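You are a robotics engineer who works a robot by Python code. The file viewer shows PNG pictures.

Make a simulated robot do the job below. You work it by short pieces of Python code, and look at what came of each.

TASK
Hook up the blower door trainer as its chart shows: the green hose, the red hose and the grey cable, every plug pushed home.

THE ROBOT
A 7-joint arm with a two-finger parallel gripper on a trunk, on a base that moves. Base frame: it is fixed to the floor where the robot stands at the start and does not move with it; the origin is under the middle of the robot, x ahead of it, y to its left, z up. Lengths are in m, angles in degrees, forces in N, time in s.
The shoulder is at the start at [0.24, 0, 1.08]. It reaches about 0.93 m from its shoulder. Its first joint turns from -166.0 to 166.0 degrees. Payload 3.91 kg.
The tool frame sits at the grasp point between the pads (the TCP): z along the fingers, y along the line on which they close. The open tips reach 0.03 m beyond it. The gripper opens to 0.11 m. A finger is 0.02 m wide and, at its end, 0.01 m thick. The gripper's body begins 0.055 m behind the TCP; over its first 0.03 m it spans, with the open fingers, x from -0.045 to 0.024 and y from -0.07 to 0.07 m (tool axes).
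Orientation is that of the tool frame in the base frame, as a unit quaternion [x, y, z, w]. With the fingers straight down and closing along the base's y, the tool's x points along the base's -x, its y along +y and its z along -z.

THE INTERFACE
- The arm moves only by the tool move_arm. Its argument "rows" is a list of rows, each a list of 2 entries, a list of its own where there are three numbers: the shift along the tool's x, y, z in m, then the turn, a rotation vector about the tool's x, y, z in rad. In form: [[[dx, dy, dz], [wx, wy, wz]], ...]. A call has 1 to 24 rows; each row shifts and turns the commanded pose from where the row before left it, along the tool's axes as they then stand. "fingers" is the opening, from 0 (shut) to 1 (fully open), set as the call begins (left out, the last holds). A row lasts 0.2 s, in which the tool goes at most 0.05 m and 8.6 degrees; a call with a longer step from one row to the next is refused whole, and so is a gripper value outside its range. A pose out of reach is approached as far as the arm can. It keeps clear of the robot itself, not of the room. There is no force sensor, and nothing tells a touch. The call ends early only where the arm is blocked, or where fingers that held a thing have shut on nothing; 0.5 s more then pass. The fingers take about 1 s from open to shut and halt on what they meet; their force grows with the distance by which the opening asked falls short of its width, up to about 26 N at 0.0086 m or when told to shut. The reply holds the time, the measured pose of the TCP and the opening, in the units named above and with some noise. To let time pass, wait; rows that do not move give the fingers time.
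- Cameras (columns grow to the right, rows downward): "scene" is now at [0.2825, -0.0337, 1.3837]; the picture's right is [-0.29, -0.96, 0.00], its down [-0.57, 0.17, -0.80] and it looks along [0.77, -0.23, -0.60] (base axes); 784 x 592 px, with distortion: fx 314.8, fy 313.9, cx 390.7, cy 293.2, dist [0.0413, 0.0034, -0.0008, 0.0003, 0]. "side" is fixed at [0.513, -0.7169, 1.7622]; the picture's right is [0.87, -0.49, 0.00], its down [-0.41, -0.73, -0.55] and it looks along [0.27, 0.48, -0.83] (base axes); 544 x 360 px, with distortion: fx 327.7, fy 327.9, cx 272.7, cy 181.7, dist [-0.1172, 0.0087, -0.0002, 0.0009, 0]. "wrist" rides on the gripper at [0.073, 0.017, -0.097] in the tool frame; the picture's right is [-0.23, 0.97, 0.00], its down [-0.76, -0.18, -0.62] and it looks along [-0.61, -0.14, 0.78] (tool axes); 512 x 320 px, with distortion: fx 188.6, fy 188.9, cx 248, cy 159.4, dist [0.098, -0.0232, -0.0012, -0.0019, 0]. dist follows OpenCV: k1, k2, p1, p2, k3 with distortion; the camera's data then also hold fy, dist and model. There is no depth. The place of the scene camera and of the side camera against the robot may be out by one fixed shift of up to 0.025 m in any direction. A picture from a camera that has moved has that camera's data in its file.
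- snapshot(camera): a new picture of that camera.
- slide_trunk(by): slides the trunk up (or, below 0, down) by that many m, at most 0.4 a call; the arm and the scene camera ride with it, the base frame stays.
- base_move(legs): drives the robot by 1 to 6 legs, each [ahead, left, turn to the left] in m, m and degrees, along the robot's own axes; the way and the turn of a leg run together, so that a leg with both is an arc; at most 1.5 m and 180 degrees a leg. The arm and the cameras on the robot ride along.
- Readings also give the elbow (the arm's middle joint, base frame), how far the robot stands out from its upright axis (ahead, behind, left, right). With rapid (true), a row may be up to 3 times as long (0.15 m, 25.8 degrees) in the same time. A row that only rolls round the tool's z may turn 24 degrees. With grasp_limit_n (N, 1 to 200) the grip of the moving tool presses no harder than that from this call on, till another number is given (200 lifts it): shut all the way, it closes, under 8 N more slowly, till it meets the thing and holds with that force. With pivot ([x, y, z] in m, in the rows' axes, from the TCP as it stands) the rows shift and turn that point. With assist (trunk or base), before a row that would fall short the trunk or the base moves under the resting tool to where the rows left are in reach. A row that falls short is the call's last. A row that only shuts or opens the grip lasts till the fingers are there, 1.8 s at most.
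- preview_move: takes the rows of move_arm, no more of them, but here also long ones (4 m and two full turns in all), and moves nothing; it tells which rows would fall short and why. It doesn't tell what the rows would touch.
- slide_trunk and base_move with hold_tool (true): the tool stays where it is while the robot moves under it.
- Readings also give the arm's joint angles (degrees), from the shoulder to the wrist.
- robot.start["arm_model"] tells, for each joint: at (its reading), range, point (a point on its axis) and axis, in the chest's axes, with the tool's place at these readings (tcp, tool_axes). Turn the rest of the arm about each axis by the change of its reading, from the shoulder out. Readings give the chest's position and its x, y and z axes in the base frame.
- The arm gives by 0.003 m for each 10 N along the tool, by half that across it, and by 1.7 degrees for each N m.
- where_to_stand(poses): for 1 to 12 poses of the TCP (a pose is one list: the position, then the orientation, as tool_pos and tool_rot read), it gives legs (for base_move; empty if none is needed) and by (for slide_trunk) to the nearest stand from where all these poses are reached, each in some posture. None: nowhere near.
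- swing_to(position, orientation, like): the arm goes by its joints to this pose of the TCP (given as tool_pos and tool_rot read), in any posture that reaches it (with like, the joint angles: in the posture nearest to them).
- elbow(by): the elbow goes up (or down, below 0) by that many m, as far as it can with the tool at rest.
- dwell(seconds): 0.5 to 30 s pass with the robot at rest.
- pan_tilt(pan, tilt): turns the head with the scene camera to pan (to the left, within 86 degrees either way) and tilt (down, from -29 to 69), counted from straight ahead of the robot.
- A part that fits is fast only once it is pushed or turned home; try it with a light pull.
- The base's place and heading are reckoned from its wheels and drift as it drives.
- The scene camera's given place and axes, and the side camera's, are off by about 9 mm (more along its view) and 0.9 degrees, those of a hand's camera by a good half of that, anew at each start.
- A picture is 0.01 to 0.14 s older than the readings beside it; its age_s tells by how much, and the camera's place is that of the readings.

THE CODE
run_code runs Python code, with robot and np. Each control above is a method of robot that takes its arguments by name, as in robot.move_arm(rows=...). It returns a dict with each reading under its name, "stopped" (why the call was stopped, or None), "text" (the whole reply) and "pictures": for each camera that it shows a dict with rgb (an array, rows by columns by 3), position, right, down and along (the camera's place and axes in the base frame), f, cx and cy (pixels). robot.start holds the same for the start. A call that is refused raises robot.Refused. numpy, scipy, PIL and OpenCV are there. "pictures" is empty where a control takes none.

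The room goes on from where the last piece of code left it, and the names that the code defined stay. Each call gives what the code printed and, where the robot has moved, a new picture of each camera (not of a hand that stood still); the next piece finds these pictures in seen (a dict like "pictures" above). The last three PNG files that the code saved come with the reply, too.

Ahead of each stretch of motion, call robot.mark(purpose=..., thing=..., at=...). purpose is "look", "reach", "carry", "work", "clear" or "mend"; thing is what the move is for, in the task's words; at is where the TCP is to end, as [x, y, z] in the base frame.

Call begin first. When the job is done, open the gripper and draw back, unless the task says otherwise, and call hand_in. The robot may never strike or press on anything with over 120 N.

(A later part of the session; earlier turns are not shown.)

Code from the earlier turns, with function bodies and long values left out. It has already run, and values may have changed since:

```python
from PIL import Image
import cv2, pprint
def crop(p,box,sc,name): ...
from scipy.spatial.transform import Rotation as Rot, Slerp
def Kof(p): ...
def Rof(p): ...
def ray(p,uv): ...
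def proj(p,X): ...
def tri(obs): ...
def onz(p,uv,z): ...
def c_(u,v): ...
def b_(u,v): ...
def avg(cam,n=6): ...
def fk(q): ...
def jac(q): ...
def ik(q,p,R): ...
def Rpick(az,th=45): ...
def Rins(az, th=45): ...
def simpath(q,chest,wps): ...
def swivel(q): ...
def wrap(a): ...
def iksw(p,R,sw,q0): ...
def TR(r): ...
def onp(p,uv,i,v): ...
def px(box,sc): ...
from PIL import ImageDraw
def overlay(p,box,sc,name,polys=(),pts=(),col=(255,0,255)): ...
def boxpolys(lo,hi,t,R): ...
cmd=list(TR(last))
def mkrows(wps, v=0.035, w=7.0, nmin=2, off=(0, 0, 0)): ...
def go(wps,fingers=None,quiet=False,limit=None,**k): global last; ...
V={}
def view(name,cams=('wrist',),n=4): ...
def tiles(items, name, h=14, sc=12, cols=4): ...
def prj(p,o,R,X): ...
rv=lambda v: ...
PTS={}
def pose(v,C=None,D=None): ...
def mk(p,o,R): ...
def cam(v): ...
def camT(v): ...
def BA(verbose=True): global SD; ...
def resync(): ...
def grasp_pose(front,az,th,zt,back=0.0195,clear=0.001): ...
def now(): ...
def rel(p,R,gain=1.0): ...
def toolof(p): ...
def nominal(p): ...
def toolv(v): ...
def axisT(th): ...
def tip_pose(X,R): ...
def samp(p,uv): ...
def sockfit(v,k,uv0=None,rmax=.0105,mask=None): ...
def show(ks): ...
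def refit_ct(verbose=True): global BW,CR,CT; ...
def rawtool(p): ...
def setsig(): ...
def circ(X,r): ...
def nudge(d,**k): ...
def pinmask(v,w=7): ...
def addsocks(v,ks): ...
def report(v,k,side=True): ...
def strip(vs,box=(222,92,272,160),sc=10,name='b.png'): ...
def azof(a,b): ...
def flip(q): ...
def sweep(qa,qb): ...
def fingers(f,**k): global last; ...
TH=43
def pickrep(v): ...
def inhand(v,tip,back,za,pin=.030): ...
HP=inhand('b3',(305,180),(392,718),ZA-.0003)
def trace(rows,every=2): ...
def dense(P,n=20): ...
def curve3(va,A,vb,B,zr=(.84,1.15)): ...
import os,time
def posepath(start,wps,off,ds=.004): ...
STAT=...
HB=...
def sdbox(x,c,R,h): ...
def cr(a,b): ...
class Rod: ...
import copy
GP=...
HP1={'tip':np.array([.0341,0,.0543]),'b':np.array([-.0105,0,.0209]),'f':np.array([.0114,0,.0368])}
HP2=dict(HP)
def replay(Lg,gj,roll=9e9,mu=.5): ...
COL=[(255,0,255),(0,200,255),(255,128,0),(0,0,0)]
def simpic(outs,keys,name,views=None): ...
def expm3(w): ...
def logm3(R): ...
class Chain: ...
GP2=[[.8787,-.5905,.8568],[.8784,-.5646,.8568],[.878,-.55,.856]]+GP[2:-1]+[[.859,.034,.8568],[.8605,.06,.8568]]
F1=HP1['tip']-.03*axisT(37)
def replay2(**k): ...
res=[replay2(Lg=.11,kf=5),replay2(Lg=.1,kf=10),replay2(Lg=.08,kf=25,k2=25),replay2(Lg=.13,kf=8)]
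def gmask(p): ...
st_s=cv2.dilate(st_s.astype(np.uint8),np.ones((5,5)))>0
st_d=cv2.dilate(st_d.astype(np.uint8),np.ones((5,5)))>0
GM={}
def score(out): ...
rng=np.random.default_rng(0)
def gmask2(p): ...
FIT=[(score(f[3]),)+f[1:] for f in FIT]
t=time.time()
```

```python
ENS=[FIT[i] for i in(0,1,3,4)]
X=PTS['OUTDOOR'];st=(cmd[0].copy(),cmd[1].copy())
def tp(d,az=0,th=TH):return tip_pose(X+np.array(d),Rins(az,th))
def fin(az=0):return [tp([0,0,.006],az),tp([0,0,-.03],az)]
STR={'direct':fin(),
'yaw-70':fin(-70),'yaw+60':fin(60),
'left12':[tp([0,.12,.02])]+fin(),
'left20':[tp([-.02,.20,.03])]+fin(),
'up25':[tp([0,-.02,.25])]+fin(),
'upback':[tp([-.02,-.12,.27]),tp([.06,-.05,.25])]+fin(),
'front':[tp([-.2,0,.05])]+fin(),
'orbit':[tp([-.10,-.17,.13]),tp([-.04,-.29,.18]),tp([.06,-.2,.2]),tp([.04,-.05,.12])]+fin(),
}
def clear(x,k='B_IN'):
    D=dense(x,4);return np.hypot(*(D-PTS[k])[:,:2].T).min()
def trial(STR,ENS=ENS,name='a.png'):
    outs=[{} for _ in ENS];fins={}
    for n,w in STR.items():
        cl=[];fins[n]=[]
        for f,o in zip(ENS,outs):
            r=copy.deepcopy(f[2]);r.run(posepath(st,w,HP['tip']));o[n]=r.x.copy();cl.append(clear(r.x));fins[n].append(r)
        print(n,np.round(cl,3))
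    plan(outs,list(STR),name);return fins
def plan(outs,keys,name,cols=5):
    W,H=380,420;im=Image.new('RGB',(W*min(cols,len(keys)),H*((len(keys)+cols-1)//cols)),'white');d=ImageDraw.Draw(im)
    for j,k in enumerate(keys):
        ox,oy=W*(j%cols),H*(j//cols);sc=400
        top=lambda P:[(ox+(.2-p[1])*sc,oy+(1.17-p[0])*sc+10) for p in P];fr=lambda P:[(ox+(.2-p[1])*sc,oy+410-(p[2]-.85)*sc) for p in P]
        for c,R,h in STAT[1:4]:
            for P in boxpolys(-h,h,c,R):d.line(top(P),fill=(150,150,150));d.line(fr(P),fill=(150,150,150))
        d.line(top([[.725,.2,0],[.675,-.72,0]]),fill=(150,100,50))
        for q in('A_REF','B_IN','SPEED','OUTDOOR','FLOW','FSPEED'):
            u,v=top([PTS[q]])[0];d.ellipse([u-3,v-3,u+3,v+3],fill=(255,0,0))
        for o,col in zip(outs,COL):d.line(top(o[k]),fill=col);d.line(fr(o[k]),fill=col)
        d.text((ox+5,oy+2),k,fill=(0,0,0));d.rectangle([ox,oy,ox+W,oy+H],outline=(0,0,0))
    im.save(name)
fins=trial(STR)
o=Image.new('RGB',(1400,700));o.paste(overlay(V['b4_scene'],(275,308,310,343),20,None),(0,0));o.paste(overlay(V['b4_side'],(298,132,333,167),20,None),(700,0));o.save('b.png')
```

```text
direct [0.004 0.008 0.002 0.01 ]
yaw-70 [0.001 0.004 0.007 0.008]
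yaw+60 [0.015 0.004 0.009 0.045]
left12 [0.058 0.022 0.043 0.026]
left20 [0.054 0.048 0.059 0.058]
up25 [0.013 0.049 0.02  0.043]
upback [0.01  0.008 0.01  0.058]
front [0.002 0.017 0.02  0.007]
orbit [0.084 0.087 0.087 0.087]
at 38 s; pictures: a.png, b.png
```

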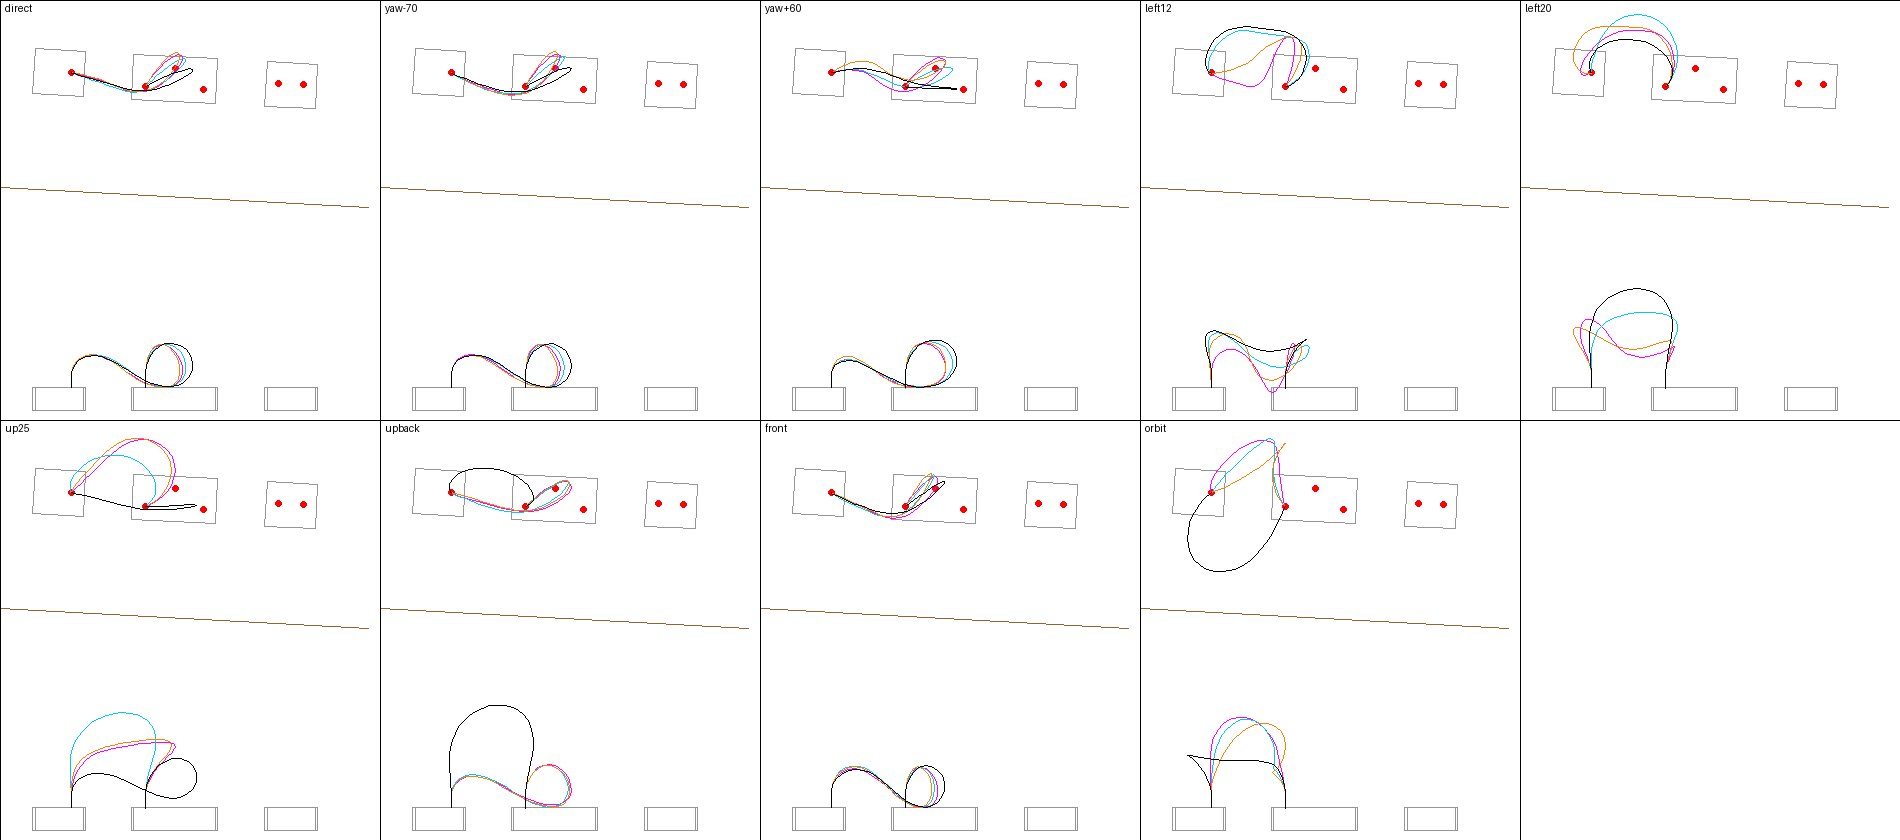

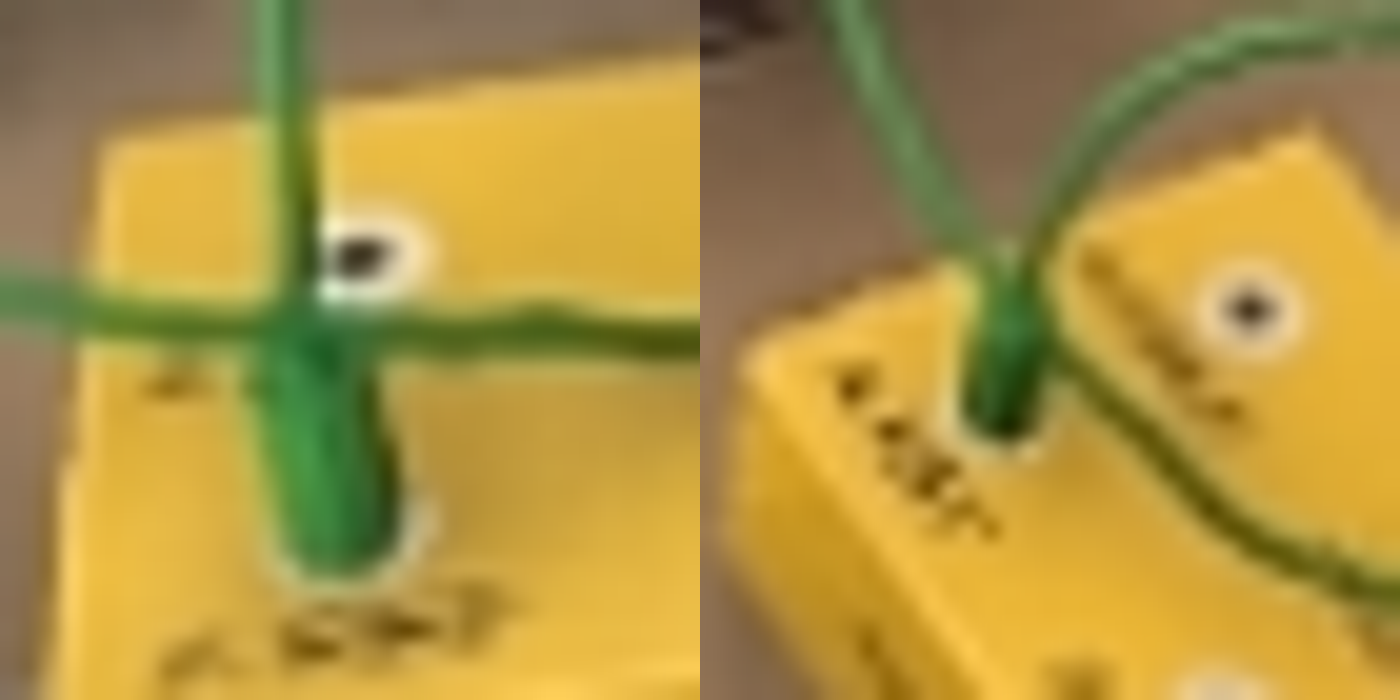

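```python
def selfcontact(x,others=()):
    # closest points between segments
    out=[];mid=(x[:-1]+x[1:])/2
    for q,y in enumerate((x,)+tuple(others)):
        my=(y[:-1]+y[1:])/2;D=((mid[:,None]-my[None])**2).sum(2)<.034**2
        ii,jj=np.where(np.triu(D,3) if q==0 else D)
        if not len(ii):continue
        p,d1,r,d2=x[ii],x[ii+1]-x[ii],y[jj],y[jj+1]-y[jj];w=p-r
        a=(d1*d1).sum(1);e=(d2*d2).sum(1);b=(d1*d2).sum(1);c=(d1*w).sum(1);f=(d2*w).sum(1)
        u=np.clip((b*f-c*e)/(a*e-b*b+1e-14),0,1);v=np.clip((b*u+f)/e,0,1);u=np.clip((b*v-c)/a,0,1)
        dv=w+d1*u[:,None]-d2*v[:,None];d=np.linalg.norm(dv,axis=1)
        out+=[(q,ii[k],u[k],jj[k],v[k],dv[k]/(d[k]+1e-9),.009-d[k]) for k in np.where(d<.009)[0]]
    return out
def step(s):
    x=s.x;n=s.n;I=np.eye(3);R=s.R
    r=(x[:,None]-x[None,:-1])*s.mask[:,:,None];J=np.zeros((n+1,3,n+1,3));J[:,:,n,:]=I
    J[:,0,:n,1]=r[...,2];J[:,0,:n,2]=-r[...,1];J[:,1,:n,0]=-r[...,2];J[:,1,:n,2]=r[...,0];J[:,2,:n,0]=r[...,1];J[:,2,:n,1]=-r[...,0]
    g=np.zeros((n+1,3));g[:,2]=s.w;Hd=np.zeros((n+1,3,3))+.3*I;kc=200.;touch=np.zeros(n+1,bool);s.handhit=False
    for q,(c,Rb,h) in enumerate(STAT+s.hand):
        if (np.abs((x-c)@Rb)-h).max(1).min()>.009:continue
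        d,nn=sdbox(x,c,Rb,h);pen=np.maximum(s.rad+(.004 if q>=len(STAT) else 0)-d,0)
        if q>=len(STAT):pen[[0,1,2,-3,-2,-1]]=0;s.handhit|=bool(pen.max()>0)
        for i in(0,1):
            if s.end[i] is not None:pen[-i]=0
        act=pen>0;g-=kc*pen[:,None]*nn;N2=nn[:,:,None]*nn[:,None,:];Hd+=kc*act[:,None,None]*N2
        if q<len(STAT):
            u=x-s.anch;u-=nn*(u*nn).sum(1)[:,None];m=np.linalg.norm(u,axis=1)+1e-9;u*=np.minimum(1,.0006/m)[:,None];kt=s.mu*kc*pen/.0006
            g+=kt[:,None]*u;Hd+=kt[:,None,None]*(I-N2)*.6;s.anch[act]=(x-u)[act];touch|=act
    s.anch[~touch]=x[~touch]
    for i in(0,1):
        if s.end[i] is not None:g[-i]+=3e3*(x[-i]-s.end[i][0]);Hd[-i]+=3e3*I
    J=J.reshape(n+1,3,-1);Jf=J.reshape(3*n+3,-1);H=Jf.T@(Hd@J).reshape(3*n+3,-1);G=Jf.T@g.ravel()
    for q,i,u,j,v,nn,pen in selfcontact(x,getattr(s,'others',())):
        row=nn@((1-u)*J[i]+u*J[i+1]-(((1-v)*J[j]+v*J[j+1]) if q==0 else 0));G-=2000*pen*row;H+=2000*np.outer(row,row)
    H=H.reshape(n+1,3,n+1,3);G=G.reshape(n+1,3)
    s.th=logm3(R[:-1].transpose(0,2,1)@R[1:]);e=s.th-s.tp;lim=s.Mf/s.k2;sl=np.abs(e)>lim;e=np.clip(e,-lim,lim);s.tp=s.th-e
    s.kmax=max(getattr(s,'kmax',0),np.hypot(s.th[:,0],s.th[:,1]).max()/s.l)
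    Rm=(R[:-1]+R[1:])/2;G[1:n]+=(Rm@(s.k*(s.th-s.th0)+s.k2*e)[:,:,None])[:,:,0];k=np.arange(1,n)
    H[k,:,k,:]+=(Rm*(s.k+s.k2*np.where(sl,.25,1))[:,None,:])@Rm.transpose(0,2,1);H[0,:,0,:]+=1e-3*I
    for i in(0,1):
        m=1 if i==0 else n
        if s.end[i] is not None:Kr=20*I;tq=20*logm3(R[-i]@s.end[i][1].T)
        else:
            z=R[-i][:,2];a=np.clip(logm3(R[-i]@s.Ra[i].T)@z,-.05,.05);s.Ra[i]=rv(-a*z)@R[-i];Kr=s.roll/.05*np.outer(z,z);tq=s.roll/.05*a*z
        G[:m]+=tq;H[:m,:,:m,:]+=Kr[None,:,None,:]
    dq=-np.linalg.solve(H.reshape(3*n+3,-1),G.ravel());m=np.abs(Jf@dq).max()
    if m>.003:dq*=.003/m
    dq=dq.reshape(n+1,3);s.R=expm3(np.cumsum(dq[:n],0))@R;s.x0=s.x0+dq[n];s.fk()
Chain.step=step
ENS=[]
for k in [FIT[0][1],FIT[1][1],FIT[3][1],dict(Lg=.12,kf=6,gj=.6,mu=1.,roll=.015)]:
    r,o=replay2(**k);ENS.append((score(o),k,r,o));print(score(o))
STR={'direct':fin(),
'left12':[tp([0,.12,.02])]+fin(),
'left20':[tp([-.02,.20,.03])]+fin(),
'upleft':[tp([0,.12,.14])]+fin(),
'upleft2':[tp([0,.17,.1])]+fin(),
'up25':[tp([0,.02,.25])]+fin(),
'orbit':[tp([-.10,-.17,.13]),tp([-.04,-.29,.18]),tp([.06,-.2,.2]),tp([.04,-.05,.12])]+fin(),
'orbit2':[tp([-.08,-.17,.15]),tp([-.02,-.32,.17]),tp([.08,-.27,.2]),tp([.07,-.08,.15])]+fin(),
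'orbit3':[tp([-.07,-.15,.2]),tp([0,-.25,.26]),tp([.07,-.12,.24])]+fin(),
}
fins=trial(STR);print({k:[round(r.kmax) for r in v] for k,v in fins.items()})
```

```text
10.731328813720793
11.27445455044243
11.248472900799163
17.64027697396733
direct [0.004 0.01  0.001 0.009]
left12 [0.003 0.012 0.003 0.039]
left20 [0.027 0.06  0.028 0.078]
upleft [0.007 0.028 0.006 0.071]
upleft2 [0.015 0.059 0.018 0.078]
up25 [0.007 0.013 0.004 0.042]
orbit [0.084 0.087 0.087 0.086]
orbit2 [0.081 0.087 0.087 0.086]
orbit3 [0.083 0.087 0.087 0.087]
{'direct': [23, 24, 25, 24], 'left12': [30, 30, 30, 29], 'left20': [40, 39, 40, 39], 'upleft': [39, 37, 38, 36], 'upleft2': [41, 40, 41, 39], 'up25': [43, 43, 44, 42], 'orbit': [26, 30, 28, 30], 'orbit2': [29, 32, 32, 31], 'orbit3': [33, 40, 40, 39]}
at 38 s; pictures: a.png
```

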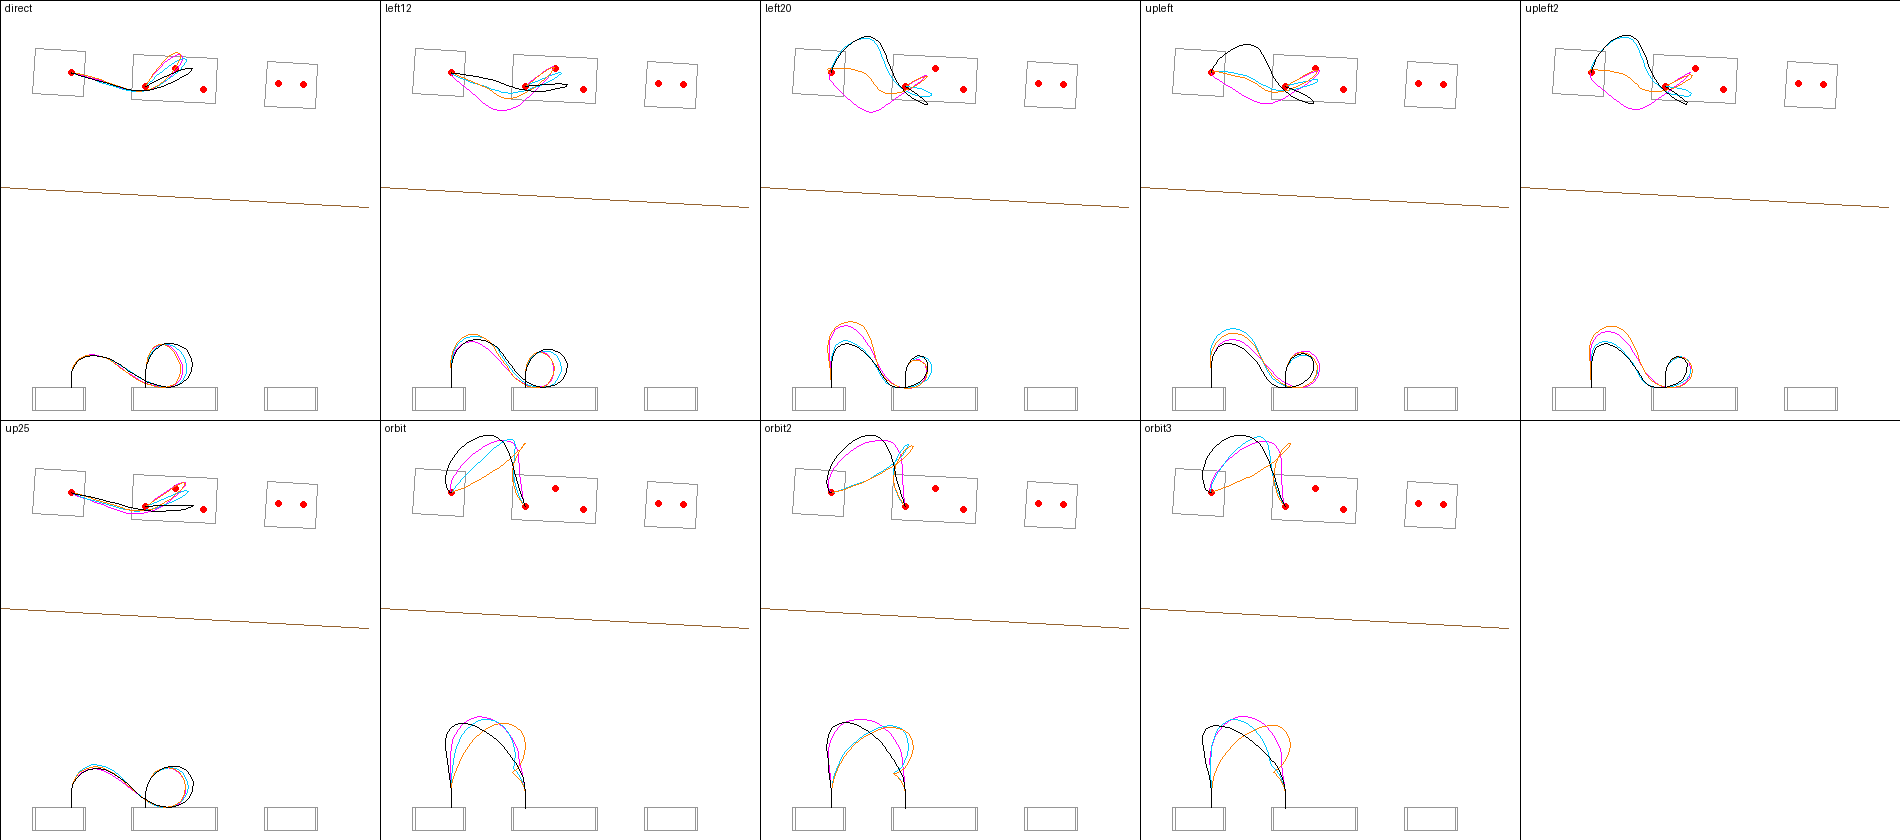

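```python
wps=[tp([-.09,-.17,.14]),tp([-.03,-.30,.18]),tp([.065,-.21,.2])]
fins=trial({'half':wps,'all':wps+[tp([.04,-.05,.12])]+fin()},name='c.png')
rows=mkrows(wps,off=HP['tip'],v=.04);pv=robot.preview_move(rows=rows)['text'];print(len(rows),pv);trace(rows,3)
if 'every row' in pv:
    robot.mark(purpose='mend',thing='green hose: undo the coil that covers B INPUT',at=cmd[0].round(4).tolist())
    go(wps,off=HP['tip'],v=.04)
    view('b5',('wrist','scene','side'))
    crop(V['b5_scene'],(170,170,420,370),5,'a.png');crop(V['b5_side'],(275,50,425,210),6,'b.png')
```

```text
half [0.06  0.073 0.074 0.074]
all [0.084 0.087 0.087 0.086]
15 every row is in reach
0 tip [0.996 0.01  0.927] cam [0.836 0.028 1.002] bodymin [0.918 0.08  1.009]
3 tip [ 0.938 -0.068  0.998] cam [ 0.777 -0.049  1.073] bodymin [0.859 0.003 1.08 ]
6 tip [ 0.923 -0.153  1.048] cam [ 0.762 -0.135  1.123] bodymin [ 0.844 -0.083  1.13 ]
9 tip [ 0.965 -0.267  1.079] cam [ 0.805 -0.249  1.154] bodymin [ 0.887 -0.197  1.161]
12 tip [ 1.034 -0.247  1.099] cam [ 0.873 -0.228  1.174] bodymin [ 0.955 -0.176  1.182]
t 41.5 rows 15 pos [ 1.0547 -0.187   1.1699] err mm [-0.8  0.5  1.8] deg [-0.06 -0.03 -0.15] grip 0.0126 q [-44.1, 95.5, 70.8, 83.6, -63.6, -72.8, -40.0] chest [0.2463, -0.2195, 1.1401]
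cam in tool(meas) [ 0.0728  0.0175 -0.0979] in tool(cmd) [ 0.072   0.0183 -0.0997]
at 41 s; pictures: scene, wrist, side, c.png, a.png, b.png
```

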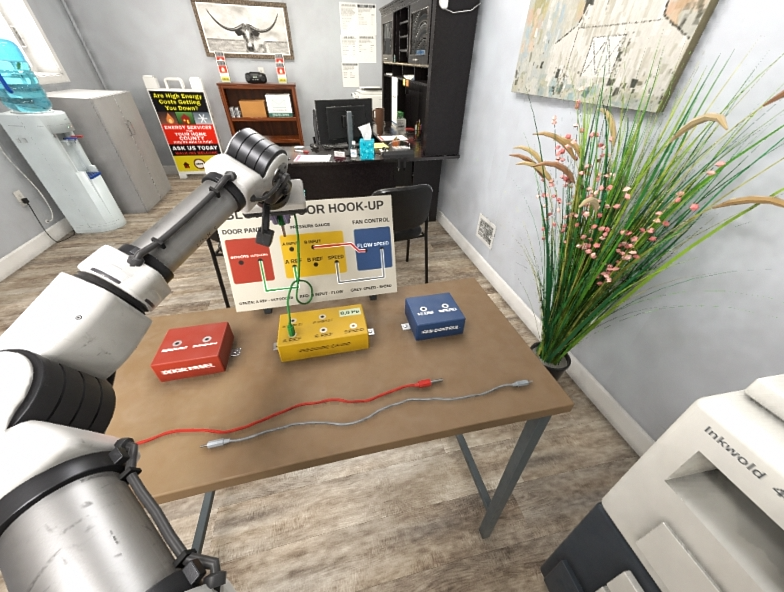

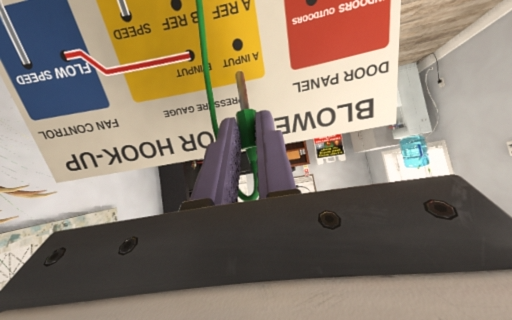

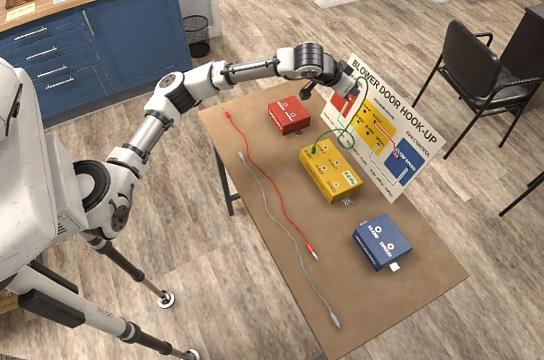

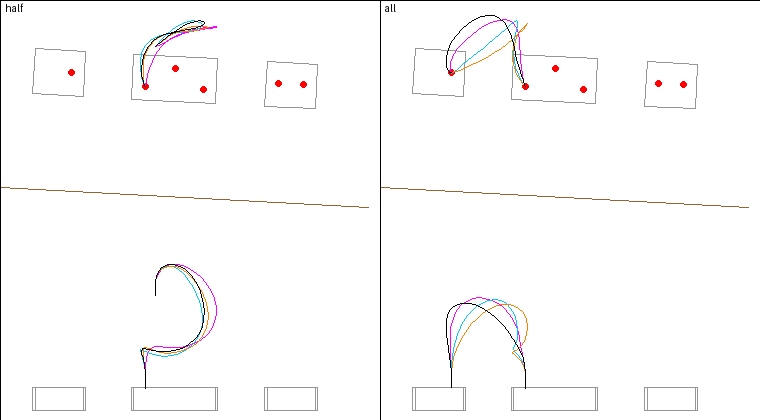

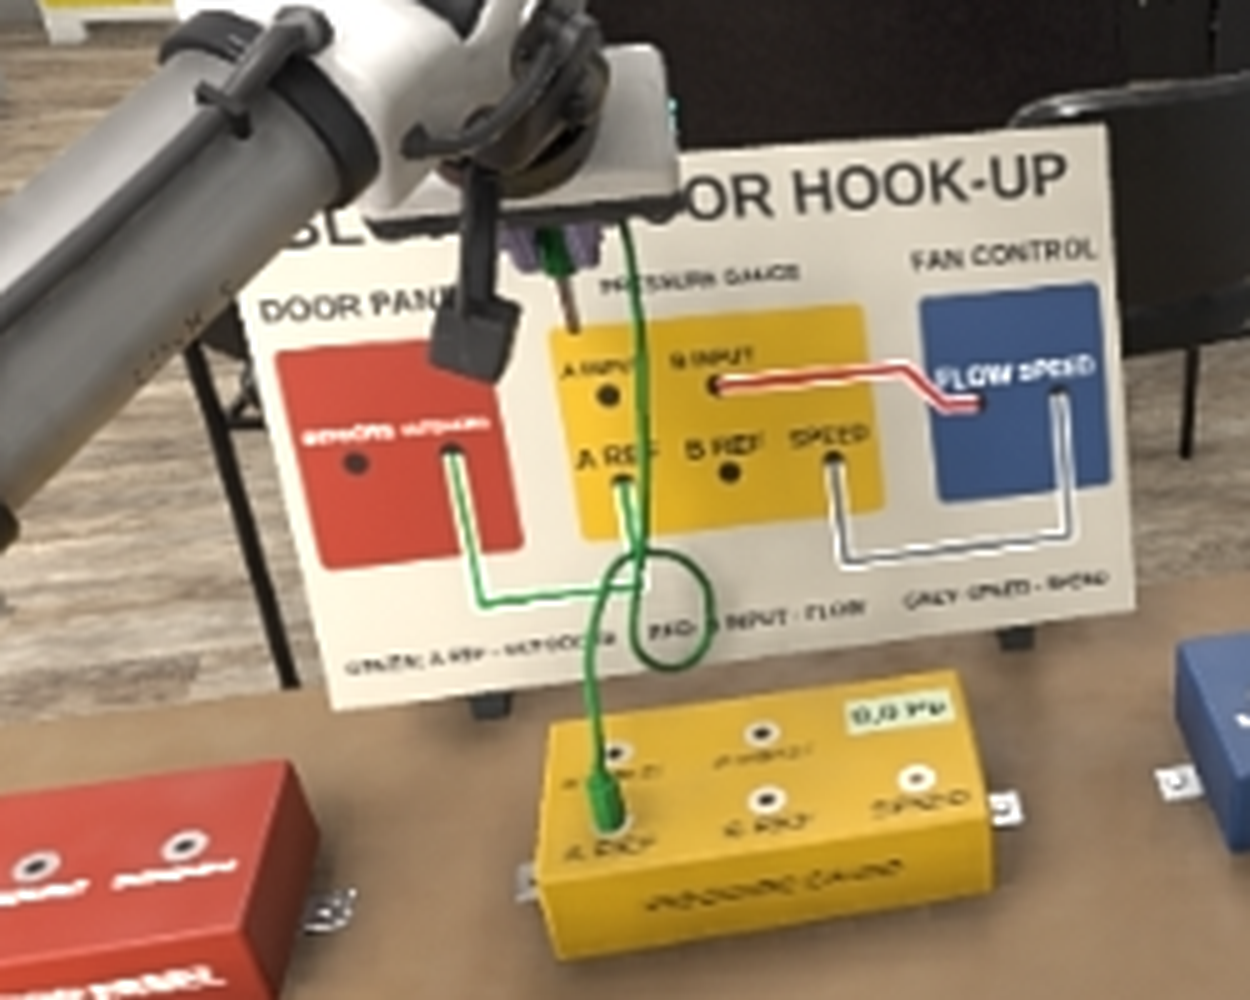

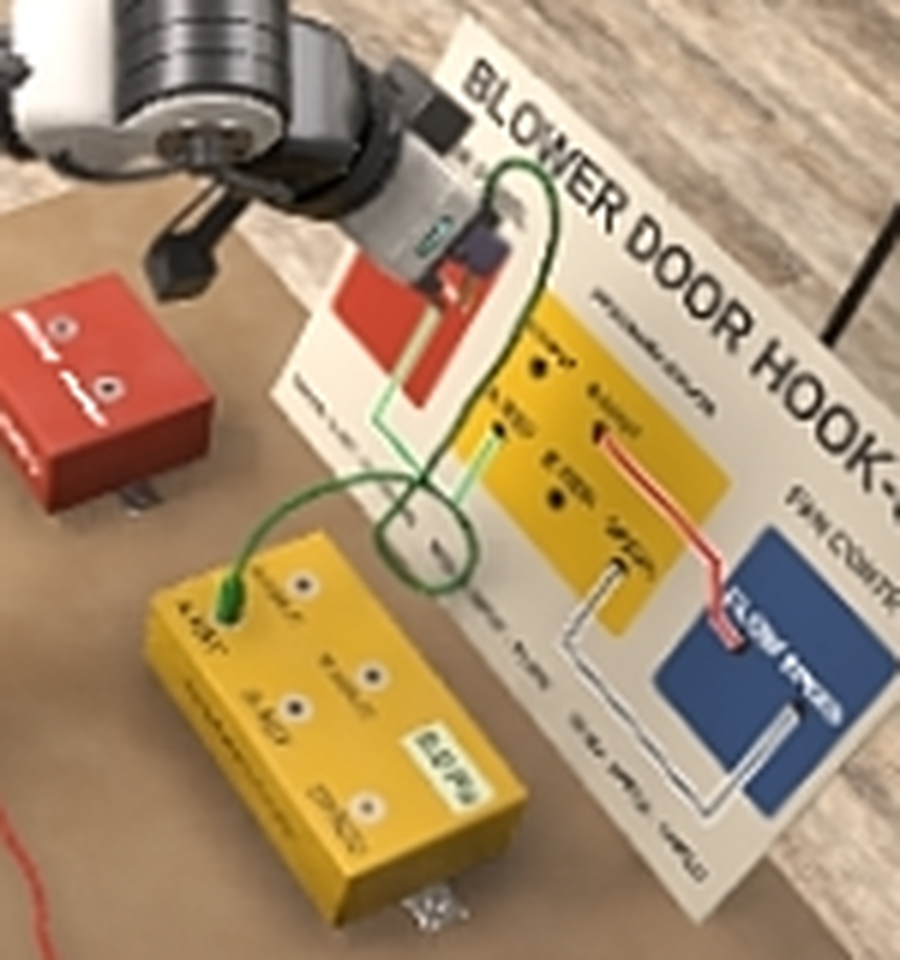

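```python
fa=px((170,170),5);fb=px((275,50),6)
A5=[fa(*u) for u in[(598,760),(591,700),(592,640),(603,590),(625,560),(655,552),(690,566),(711,605),(703,645),(675,666),(648,655),(634,620),(636,580),(643,520),(643,420),(638,320),(626,230)]]
B5=[fb(*u) for u in[(236,575),(252,540),(285,507),(330,484),(380,476),(420,482),(458,508),(475,545),(465,578),(437,592),(403,580),(381,548),(388,517),(420,482),(450,440),(480,392),(520,325),(548,260),(555,205),(545,173),(522,162),(497,175),(487,205)]]
curve3('b5_scene',A5,'b5_side',B5,(.84,1.3))
o=Image.new('RGB',(1600,800));o.paste(overlay(V['b5_scene'],(280,268,320,308),20,None),(0,0));o.paste(overlay(V['b5_side'],(323,113,363,153),20,None),(800,0));o.save('b.png')
```

```text
[289.2 321.6] [(np.float64(0.1), [0.979, -0.165, 0.944])]
[287.8 309.6] [(np.float64(1.2), [0.987, -0.167, 0.973]), (np.float64(10.8), [1.095, -0.154, 0.888])]
[288.  297.6] [(np.float64(2.3), [1.005, -0.171, 0.993]), (np.float64(6.7), [1.158, -0.154, 0.883]), (np.float64(11.8), [1.088, -0.162, 0.932])]
[290.2 287.6] [(np.float64(3.6), [1.033, -0.178, 1.0]), (np.float64(5.6), [1.104, -0.171, 0.952]), (np.float64(12.6), [1.091, -0.173, 0.961])]
[294.6 281.6] [(np.float64(4.4), [1.043, -0.189, 1.008]), (np.float64(5.0), [1.064, -0.188, 0.995]), (np.float64(12.8), [1.079, -0.187, 0.985])]
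[300.6 280. ] [(np.float64(3.2), [0.992, -0.206, 1.043]), (np.float64(6.0), [1.082, -0.201, 0.985]), (np.float64(12.4), [1.055, -0.203, 1.003])]
[307.6 282.8] [(np.float64(1.9), [0.952, -0.221, 1.061]), (np.float64(7.0), [1.094, -0.216, 0.966]), (np.float64(11.4), [1.026, -0.218, 1.011])]
[311.8 290.6] [(np.float64(0.8), [0.931, -0.226, 1.054]), (np.float64(8.0), [1.096, -0.223, 0.938]), (np.float64(10.5), [1.026, -0.225, 0.987])]
[310.2 298.6] [(np.float64(0.4), [0.932, -0.221, 1.035]), (np.float64(8.7), [1.093, -0.216, 0.915]), (np.float64(9.8), [1.056, -0.217, 0.942])]
[304.6 302.8] [(np.float64(0.4), [0.943, -0.208, 1.017]), (np.float64(8.6), [1.118, -0.198, 0.886]), (np.float64(9.9), [1.069, -0.201, 0.922])]
[299.2 300.6] [(np.float64(1.0), [0.959, -0.197, 1.014]), (np.float64(7.8), [1.144, -0.183, 0.876]), (np.float64(10.7), [1.059, -0.19, 0.939])]
[296.4 293.6] [(np.float64(1.9), [0.977, -0.193, 1.02]), (np.float64(7.0), [1.137, -0.18, 0.907]), (np.float64(11.4), [1.06, -0.187, 0.962])]
[296.8 285.6] [(np.float64(2.8), [0.995, -0.196, 1.029]), (np.float64(6.3), [1.106, -0.188, 0.954]), (np.float64(12.2), [1.064, -0.191, 0.982])]
[298.2 273.6] [(np.float64(13.2), [1.071, -0.199, 1.011])]
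[298.2 253.6] [(np.float64(15.0), [1.078, -0.208, 1.061])]
[297.2 233.6] [(np.float64(16.8), [1.088, -0.213, 1.107])]
[294.8 215.6] [(np.float64(18.6), [1.094, -0.215, 1.148])]
at 41 s; pictures: b.png
```

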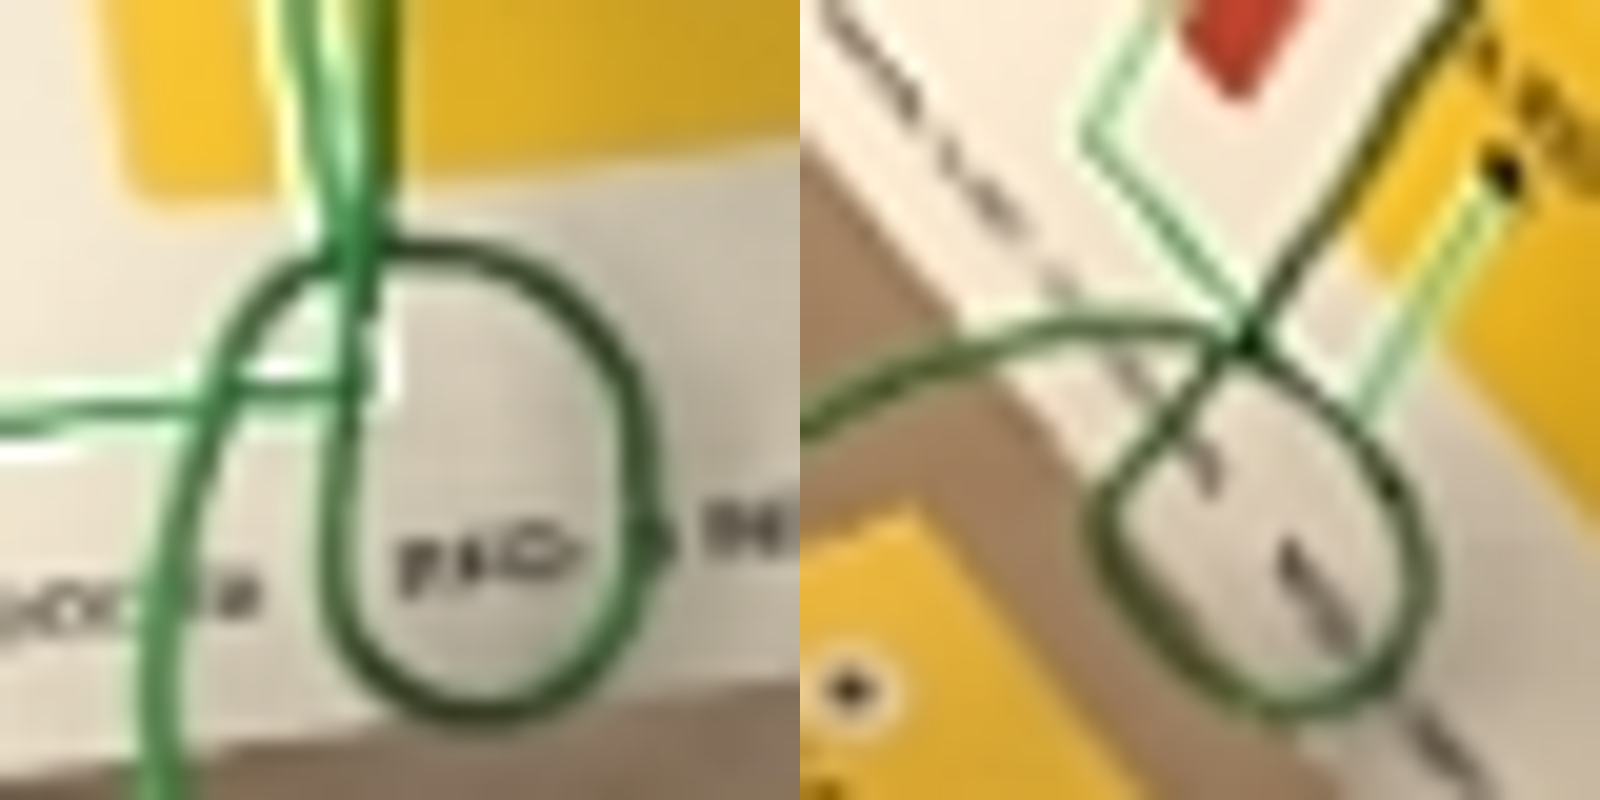

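```python
GM['b5','scene']=dense(A5,8);GM['b5','side']=dense(B5,8)
wps5=[(a.copy(),b.copy()) for a,b in wps];st4=st
def replay3(kt=None,**k):
    r=Chain(GP2,**k);out={}
    if kt is not None:r.Mf=r.Mf*np.array([1,1,kt])
    a4=V['a4']['cmd'];r.grab(0,*a4,F1,axisT(37));K=dict(k=4,settle=20)
    r.run(posepath(a4,[(a4[0]+[-.01,.01,.05],a4[1]),V['a5']['cmd']],HP1['f'],.006),**K);out['a5']=r.x.copy()
    R5=Rins(5,37);r.run(posepath(V['a5']['cmd'],[(PTS['A_REF']+[-.012,-.02,.04]-R5@HP1['tip'],R5),V['a6']['cmd']],HP1['tip'],.005),**K);out['a6']=r.x.copy()
    r.run(posepath(V['a6']['cmd'],[V['a13']['cmd']],HP1['tip']),**K);r.release();out['a15']=r.x.copy()
    b3=V['b3']['cmd'];r.grab(1,*b3,HP2['f'],axisT(43));s_=(r.x[-1]-b3[1]@HP2['f'],b3[1]);R0_=Rins(0,43)
    r.run(posepath(s_,[(b3[0]+[0,0,.045],b3[1]),(PTS['OUTDOOR']+[-.03,.005,.04]-R0_@HP2['tip'],R0_),V['b4']['cmd']],HP2['tip'],.008),**K);out['b4']=r.x.copy()
    r.run(posepath(st4,wps5,HP2['tip'],.005),**K);out['b5']=r.x.copy()
    return r,out
FIT3=[];t=time.time()
lu=lambda a,b:float(np.exp(rng.uniform(np.log(a),np.log(b))))
def search(T,local):
    t=time.time()
    while time.time()-t<T:
        if local:
            b=FIT3[rng.integers(5)][1];k={a:b[a]*np.exp(rng.normal()*sg) for a,sg in dict(Lg=.06,kf=.3,gj=.3,mu=.15,roll=.4,kt=.3).items()};k['rest']=b['rest'] if rng.random()<.7 else 1-b['rest']
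        else:k=dict(Lg=rng.uniform(.07,.15),kf=lu(.5,25),gj=lu(.1,2),mu=rng.uniform(.6,1.3),roll=lu(1e-3,3e-2),kt=lu(.3,2),rest=float(rng.integers(2)))
        r,o=replay3(**k);FIT3.append((score(o),k,r,o));FIT3.sort(key=lambda a:a[0])
    for f in FIT3[:8]:print(round(f[0],1),{a:round(float(b),4) for a,b in f[1].items()})
search(110,False)
simpic([f[3] for f in FIT3[:4]],['a5','a15','b4','b5'],'a.png')
```

```text
12.6 {'Lg': 0.1474, 'kf': 6.2254, 'gj': 1.5229, 'mu': 0.8073, 'roll': 0.0043, 'kt': 0.8802, 'rest': 1.0}
13.8 {'Lg': 0.1406, 'kf': 4.2921, 'gj': 0.8292, 'mu': 0.916, 'roll': 0.0153, 'kt': 1.4593, 'rest': 1.0}
14.6 {'Lg': 0.1379, 'kf': 5.2326, 'gj': 0.1557, 'mu': 0.8561, 'roll': 0.0186, 'kt': 0.7294, 'rest': 0.0}
15.2 {'Lg': 0.1392, 'kf': 9.1845, 'gj': 0.1826, 'mu': 0.6594, 'roll': 0.0018, 'kt': 0.7667, 'rest': 0.0}
15.8 {'Lg': 0.1327, 'kf': 3.2811, 'gj': 0.1801, 'mu': 0.789, 'roll': 0.0012, 'kt': 0.9043, 'rest': 0.0}
16.0 {'Lg': 0.1406, 'kf': 4.7511, 'gj': 0.3568, 'mu': 0.7766, 'roll': 0.0165, 'kt': 1.0183, 'rest': 1.0}
16.0 {'Lg': 0.1311, 'kf': 9.9201, 'gj': 0.5215, 'mu': 0.7217, 'roll': 0.0037, 'kt': 0.5209, 'rest': 0.0}
16.1 {'Lg': 0.1497, 'kf': 6.4615, 'gj': 0.3988, 'mu': 0.9963, 'roll': 0.0011, 'kt': 0.4731, 'rest': 1.0}
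at 41 s; pictures: a.png
```

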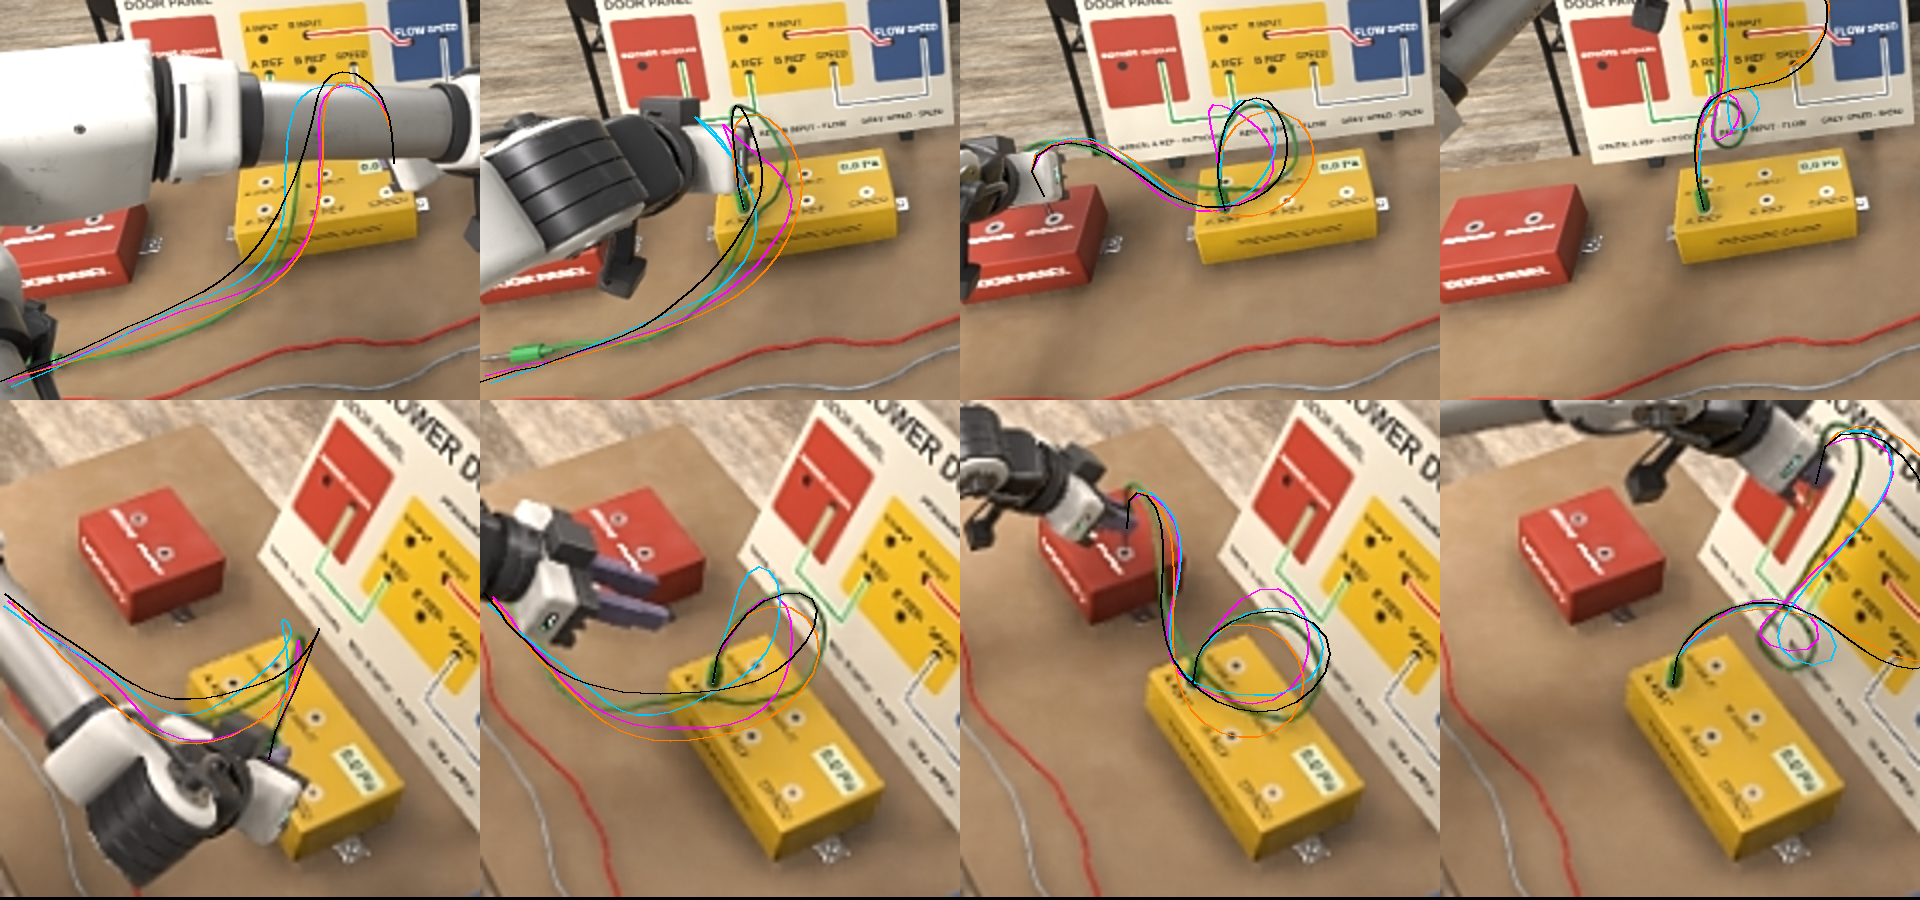

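```python
search(110,True)
simpic([f[3] for f in FIT3[:4]],['a5','a15','b4','b5'],'a.png')
```

```text
11.9 {'Lg': 0.148, 'kf': 2.8665, 'gj': 0.1215, 'mu': 1.0143, 'roll': 0.0182, 'kt': 0.8422, 'rest': 0.0}
12.3 {'Lg': 0.1476, 'kf': 3.3951, 'gj': 0.1642, 'mu': 0.9944, 'roll': 0.0228, 'kt': 0.7615, 'rest': 0.0}
12.5 {'Lg': 0.1385, 'kf': 3.2294, 'gj': 0.1498, 'mu': 0.7038, 'roll': 0.0144, 'kt': 0.8821, 'rest': 0.0}
12.6 {'Lg': 0.1474, 'kf': 6.2254, 'gj': 1.5229, 'mu': 0.8073, 'roll': 0.0043, 'kt': 0.8802, 'rest': 1.0}
12.7 {'Lg': 0.1467, 'kf': 3.0836, 'gj': 0.1924, 'mu': 0.9742, 'roll': 0.0373, 'kt': 0.7725, 'rest': 0.0}
12.7 {'Lg': 0.1379, 'kf': 2.2197, 'gj': 0.1196, 'mu': 0.765, 'roll': 0.0322, 'kt': 1.1588, 'rest': 0.0}
12.8 {'Lg': 0.1482, 'kf': 3.919, 'gj': 0.224, 'mu': 0.985, 'roll': 0.0237, 'kt': 0.6866, 'rest': 0.0}
12.9 {'Lg': 0.1493, 'kf': 2.4016, 'gj': 0.1608, 'mu': 1.2423, 'roll': 0.0136, 'kt': 0.982, 'rest': 0.0}
at 41 s; pictures: a.png
```

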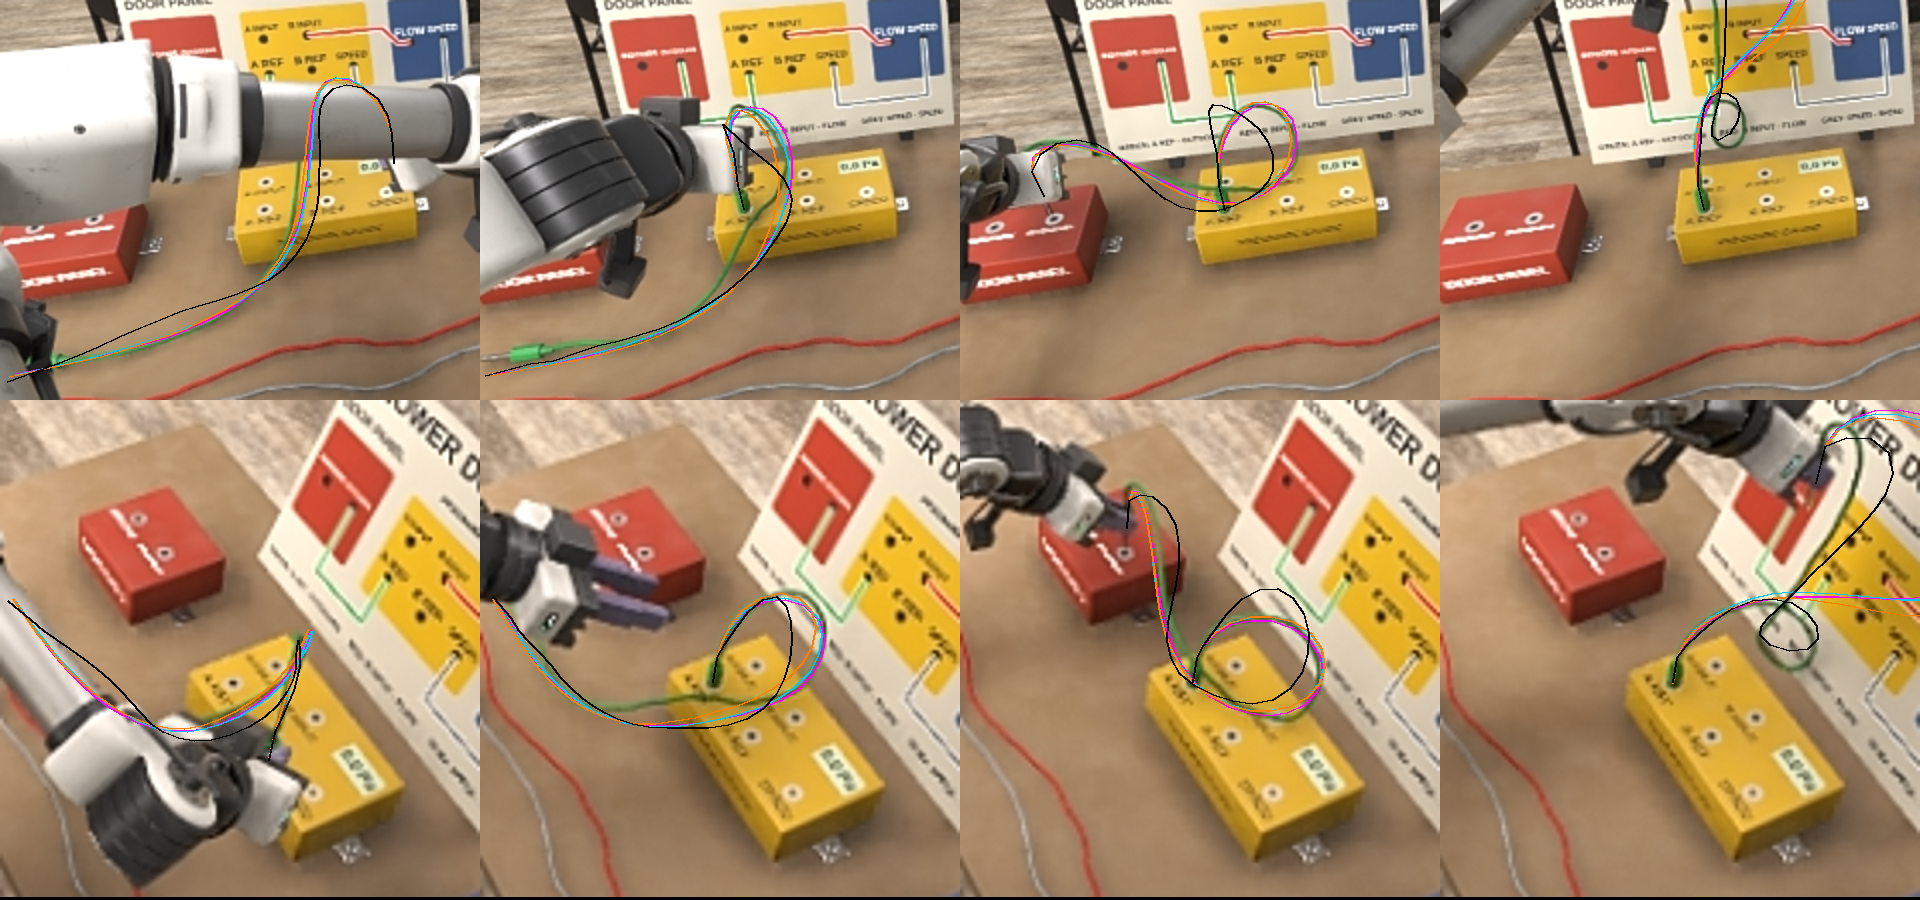

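```python
def score5(o):
    e=[]
    for c in('scene','side'):
        uv=proj(cam('b5_'+c),dense(o['b5'],6));d=np.sqrt(((GM['b5',c][:,None]-uv[None])**2).sum(2));e.append(d.min(1).mean()*2.7)
        if c=='side':e.append(d.min(0).mean()*2.7)
    return np.mean(e)
C=sorted(FIT3,key=lambda f:score5(f[3])+.5*f[0])
for f in C[:8]:print(round(score5(f[3]),1),round(f[0],1),{a:round(float(b),4) for a,b in f[1].items()})
ENS=C[:4];simpic([f[3] for f in ENS],['a5','a15','b4','b5'],'b.png')
st=(cmd[0].copy(),cmd[1].copy())
STR={'now':[tp([.065,-.209,.2])],'back':[tp([.04,-.05,.12])]+fin(),
'lowfirst':[tp([.05,-.16,.08]),tp([.03,-.05,.05])]+fin(),
'highleft':[tp([.06,0,.18])]+fin(),
'farleft':[tp([.07,-.05,.16]),tp([.08,.09,.08])]+fin(),
'yaw-60':[tp([.04,-.05,.12],-40)]+fin(-60),
'yaw+45':[tp([.04,-.05,.12],30)]+fin(45),
'up':[tp([.06,-.15,.28]),tp([.04,-.03,.15])]+fin(),
}
fins=trial(STR,ENS)
```

```text
6.8 14.1 {'Lg': 0.134, 'kf': 5.0728, 'gj': 0.8269, 'mu': 0.6948, 'roll': 0.0117, 'kt': 0.9316, 'rest': 1.0}
7.9 12.6 {'Lg': 0.1474, 'kf': 6.2254, 'gj': 1.5229, 'mu': 0.8073, 'roll': 0.0043, 'kt': 0.8802, 'rest': 1.0}
9.5 13.8 {'Lg': 0.1406, 'kf': 4.2921, 'gj': 0.8292, 'mu': 0.916, 'roll': 0.0153, 'kt': 1.4593, 'rest': 1.0}
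9.7 13.5 {'Lg': 0.1385, 'kf': 2.5783, 'gj': 0.7959, 'mu': 0.6716, 'roll': 0.0082, 'kt': 1.8333, 'rest': 1.0}
9.9 13.1 {'Lg': 0.1523, 'kf': 3.1704, 'gj': 0.6315, 'mu': 0.6922, 'roll': 0.0097, 'kt': 1.2349, 'rest': 1.0}
10.3 13.9 {'Lg': 0.1438, 'kf': 4.1012, 'gj': 0.9126, 'mu': 0.823, 'roll': 0.0046, 'kt': 1.6944, 'rest': 1.0}
10.4 15.2 {'Lg': 0.1393, 'kf': 2.1987, 'gj': 1.0884, 'mu': 0.7187, 'roll': 0.0062, 'kt': 1.5137, 'rest': 1.0}
9.4 17.3 {'Lg': 0.1488, 'kf': 3.0793, 'gj': 0.7401, 'mu': 1.0436, 'roll': 0.0186, 'kt': 1.5657, 'rest': 1.0}
now [0.048 0.05  0.044 0.047]
back [0.049 0.063 0.062 0.057]
lowfirst [0.052 0.056 0.066 0.066]
highleft [0.054 0.077 0.058 0.063]
farleft [0.053 0.078 0.057 0.055]
yaw-60 [0.04  0.055 0.052 0.051]
yaw+45 [0.051 0.063 0.061 0.053]
up [0.056 0.067 0.058 0.063]
at 41 s; pictures: b.png, a.png
```

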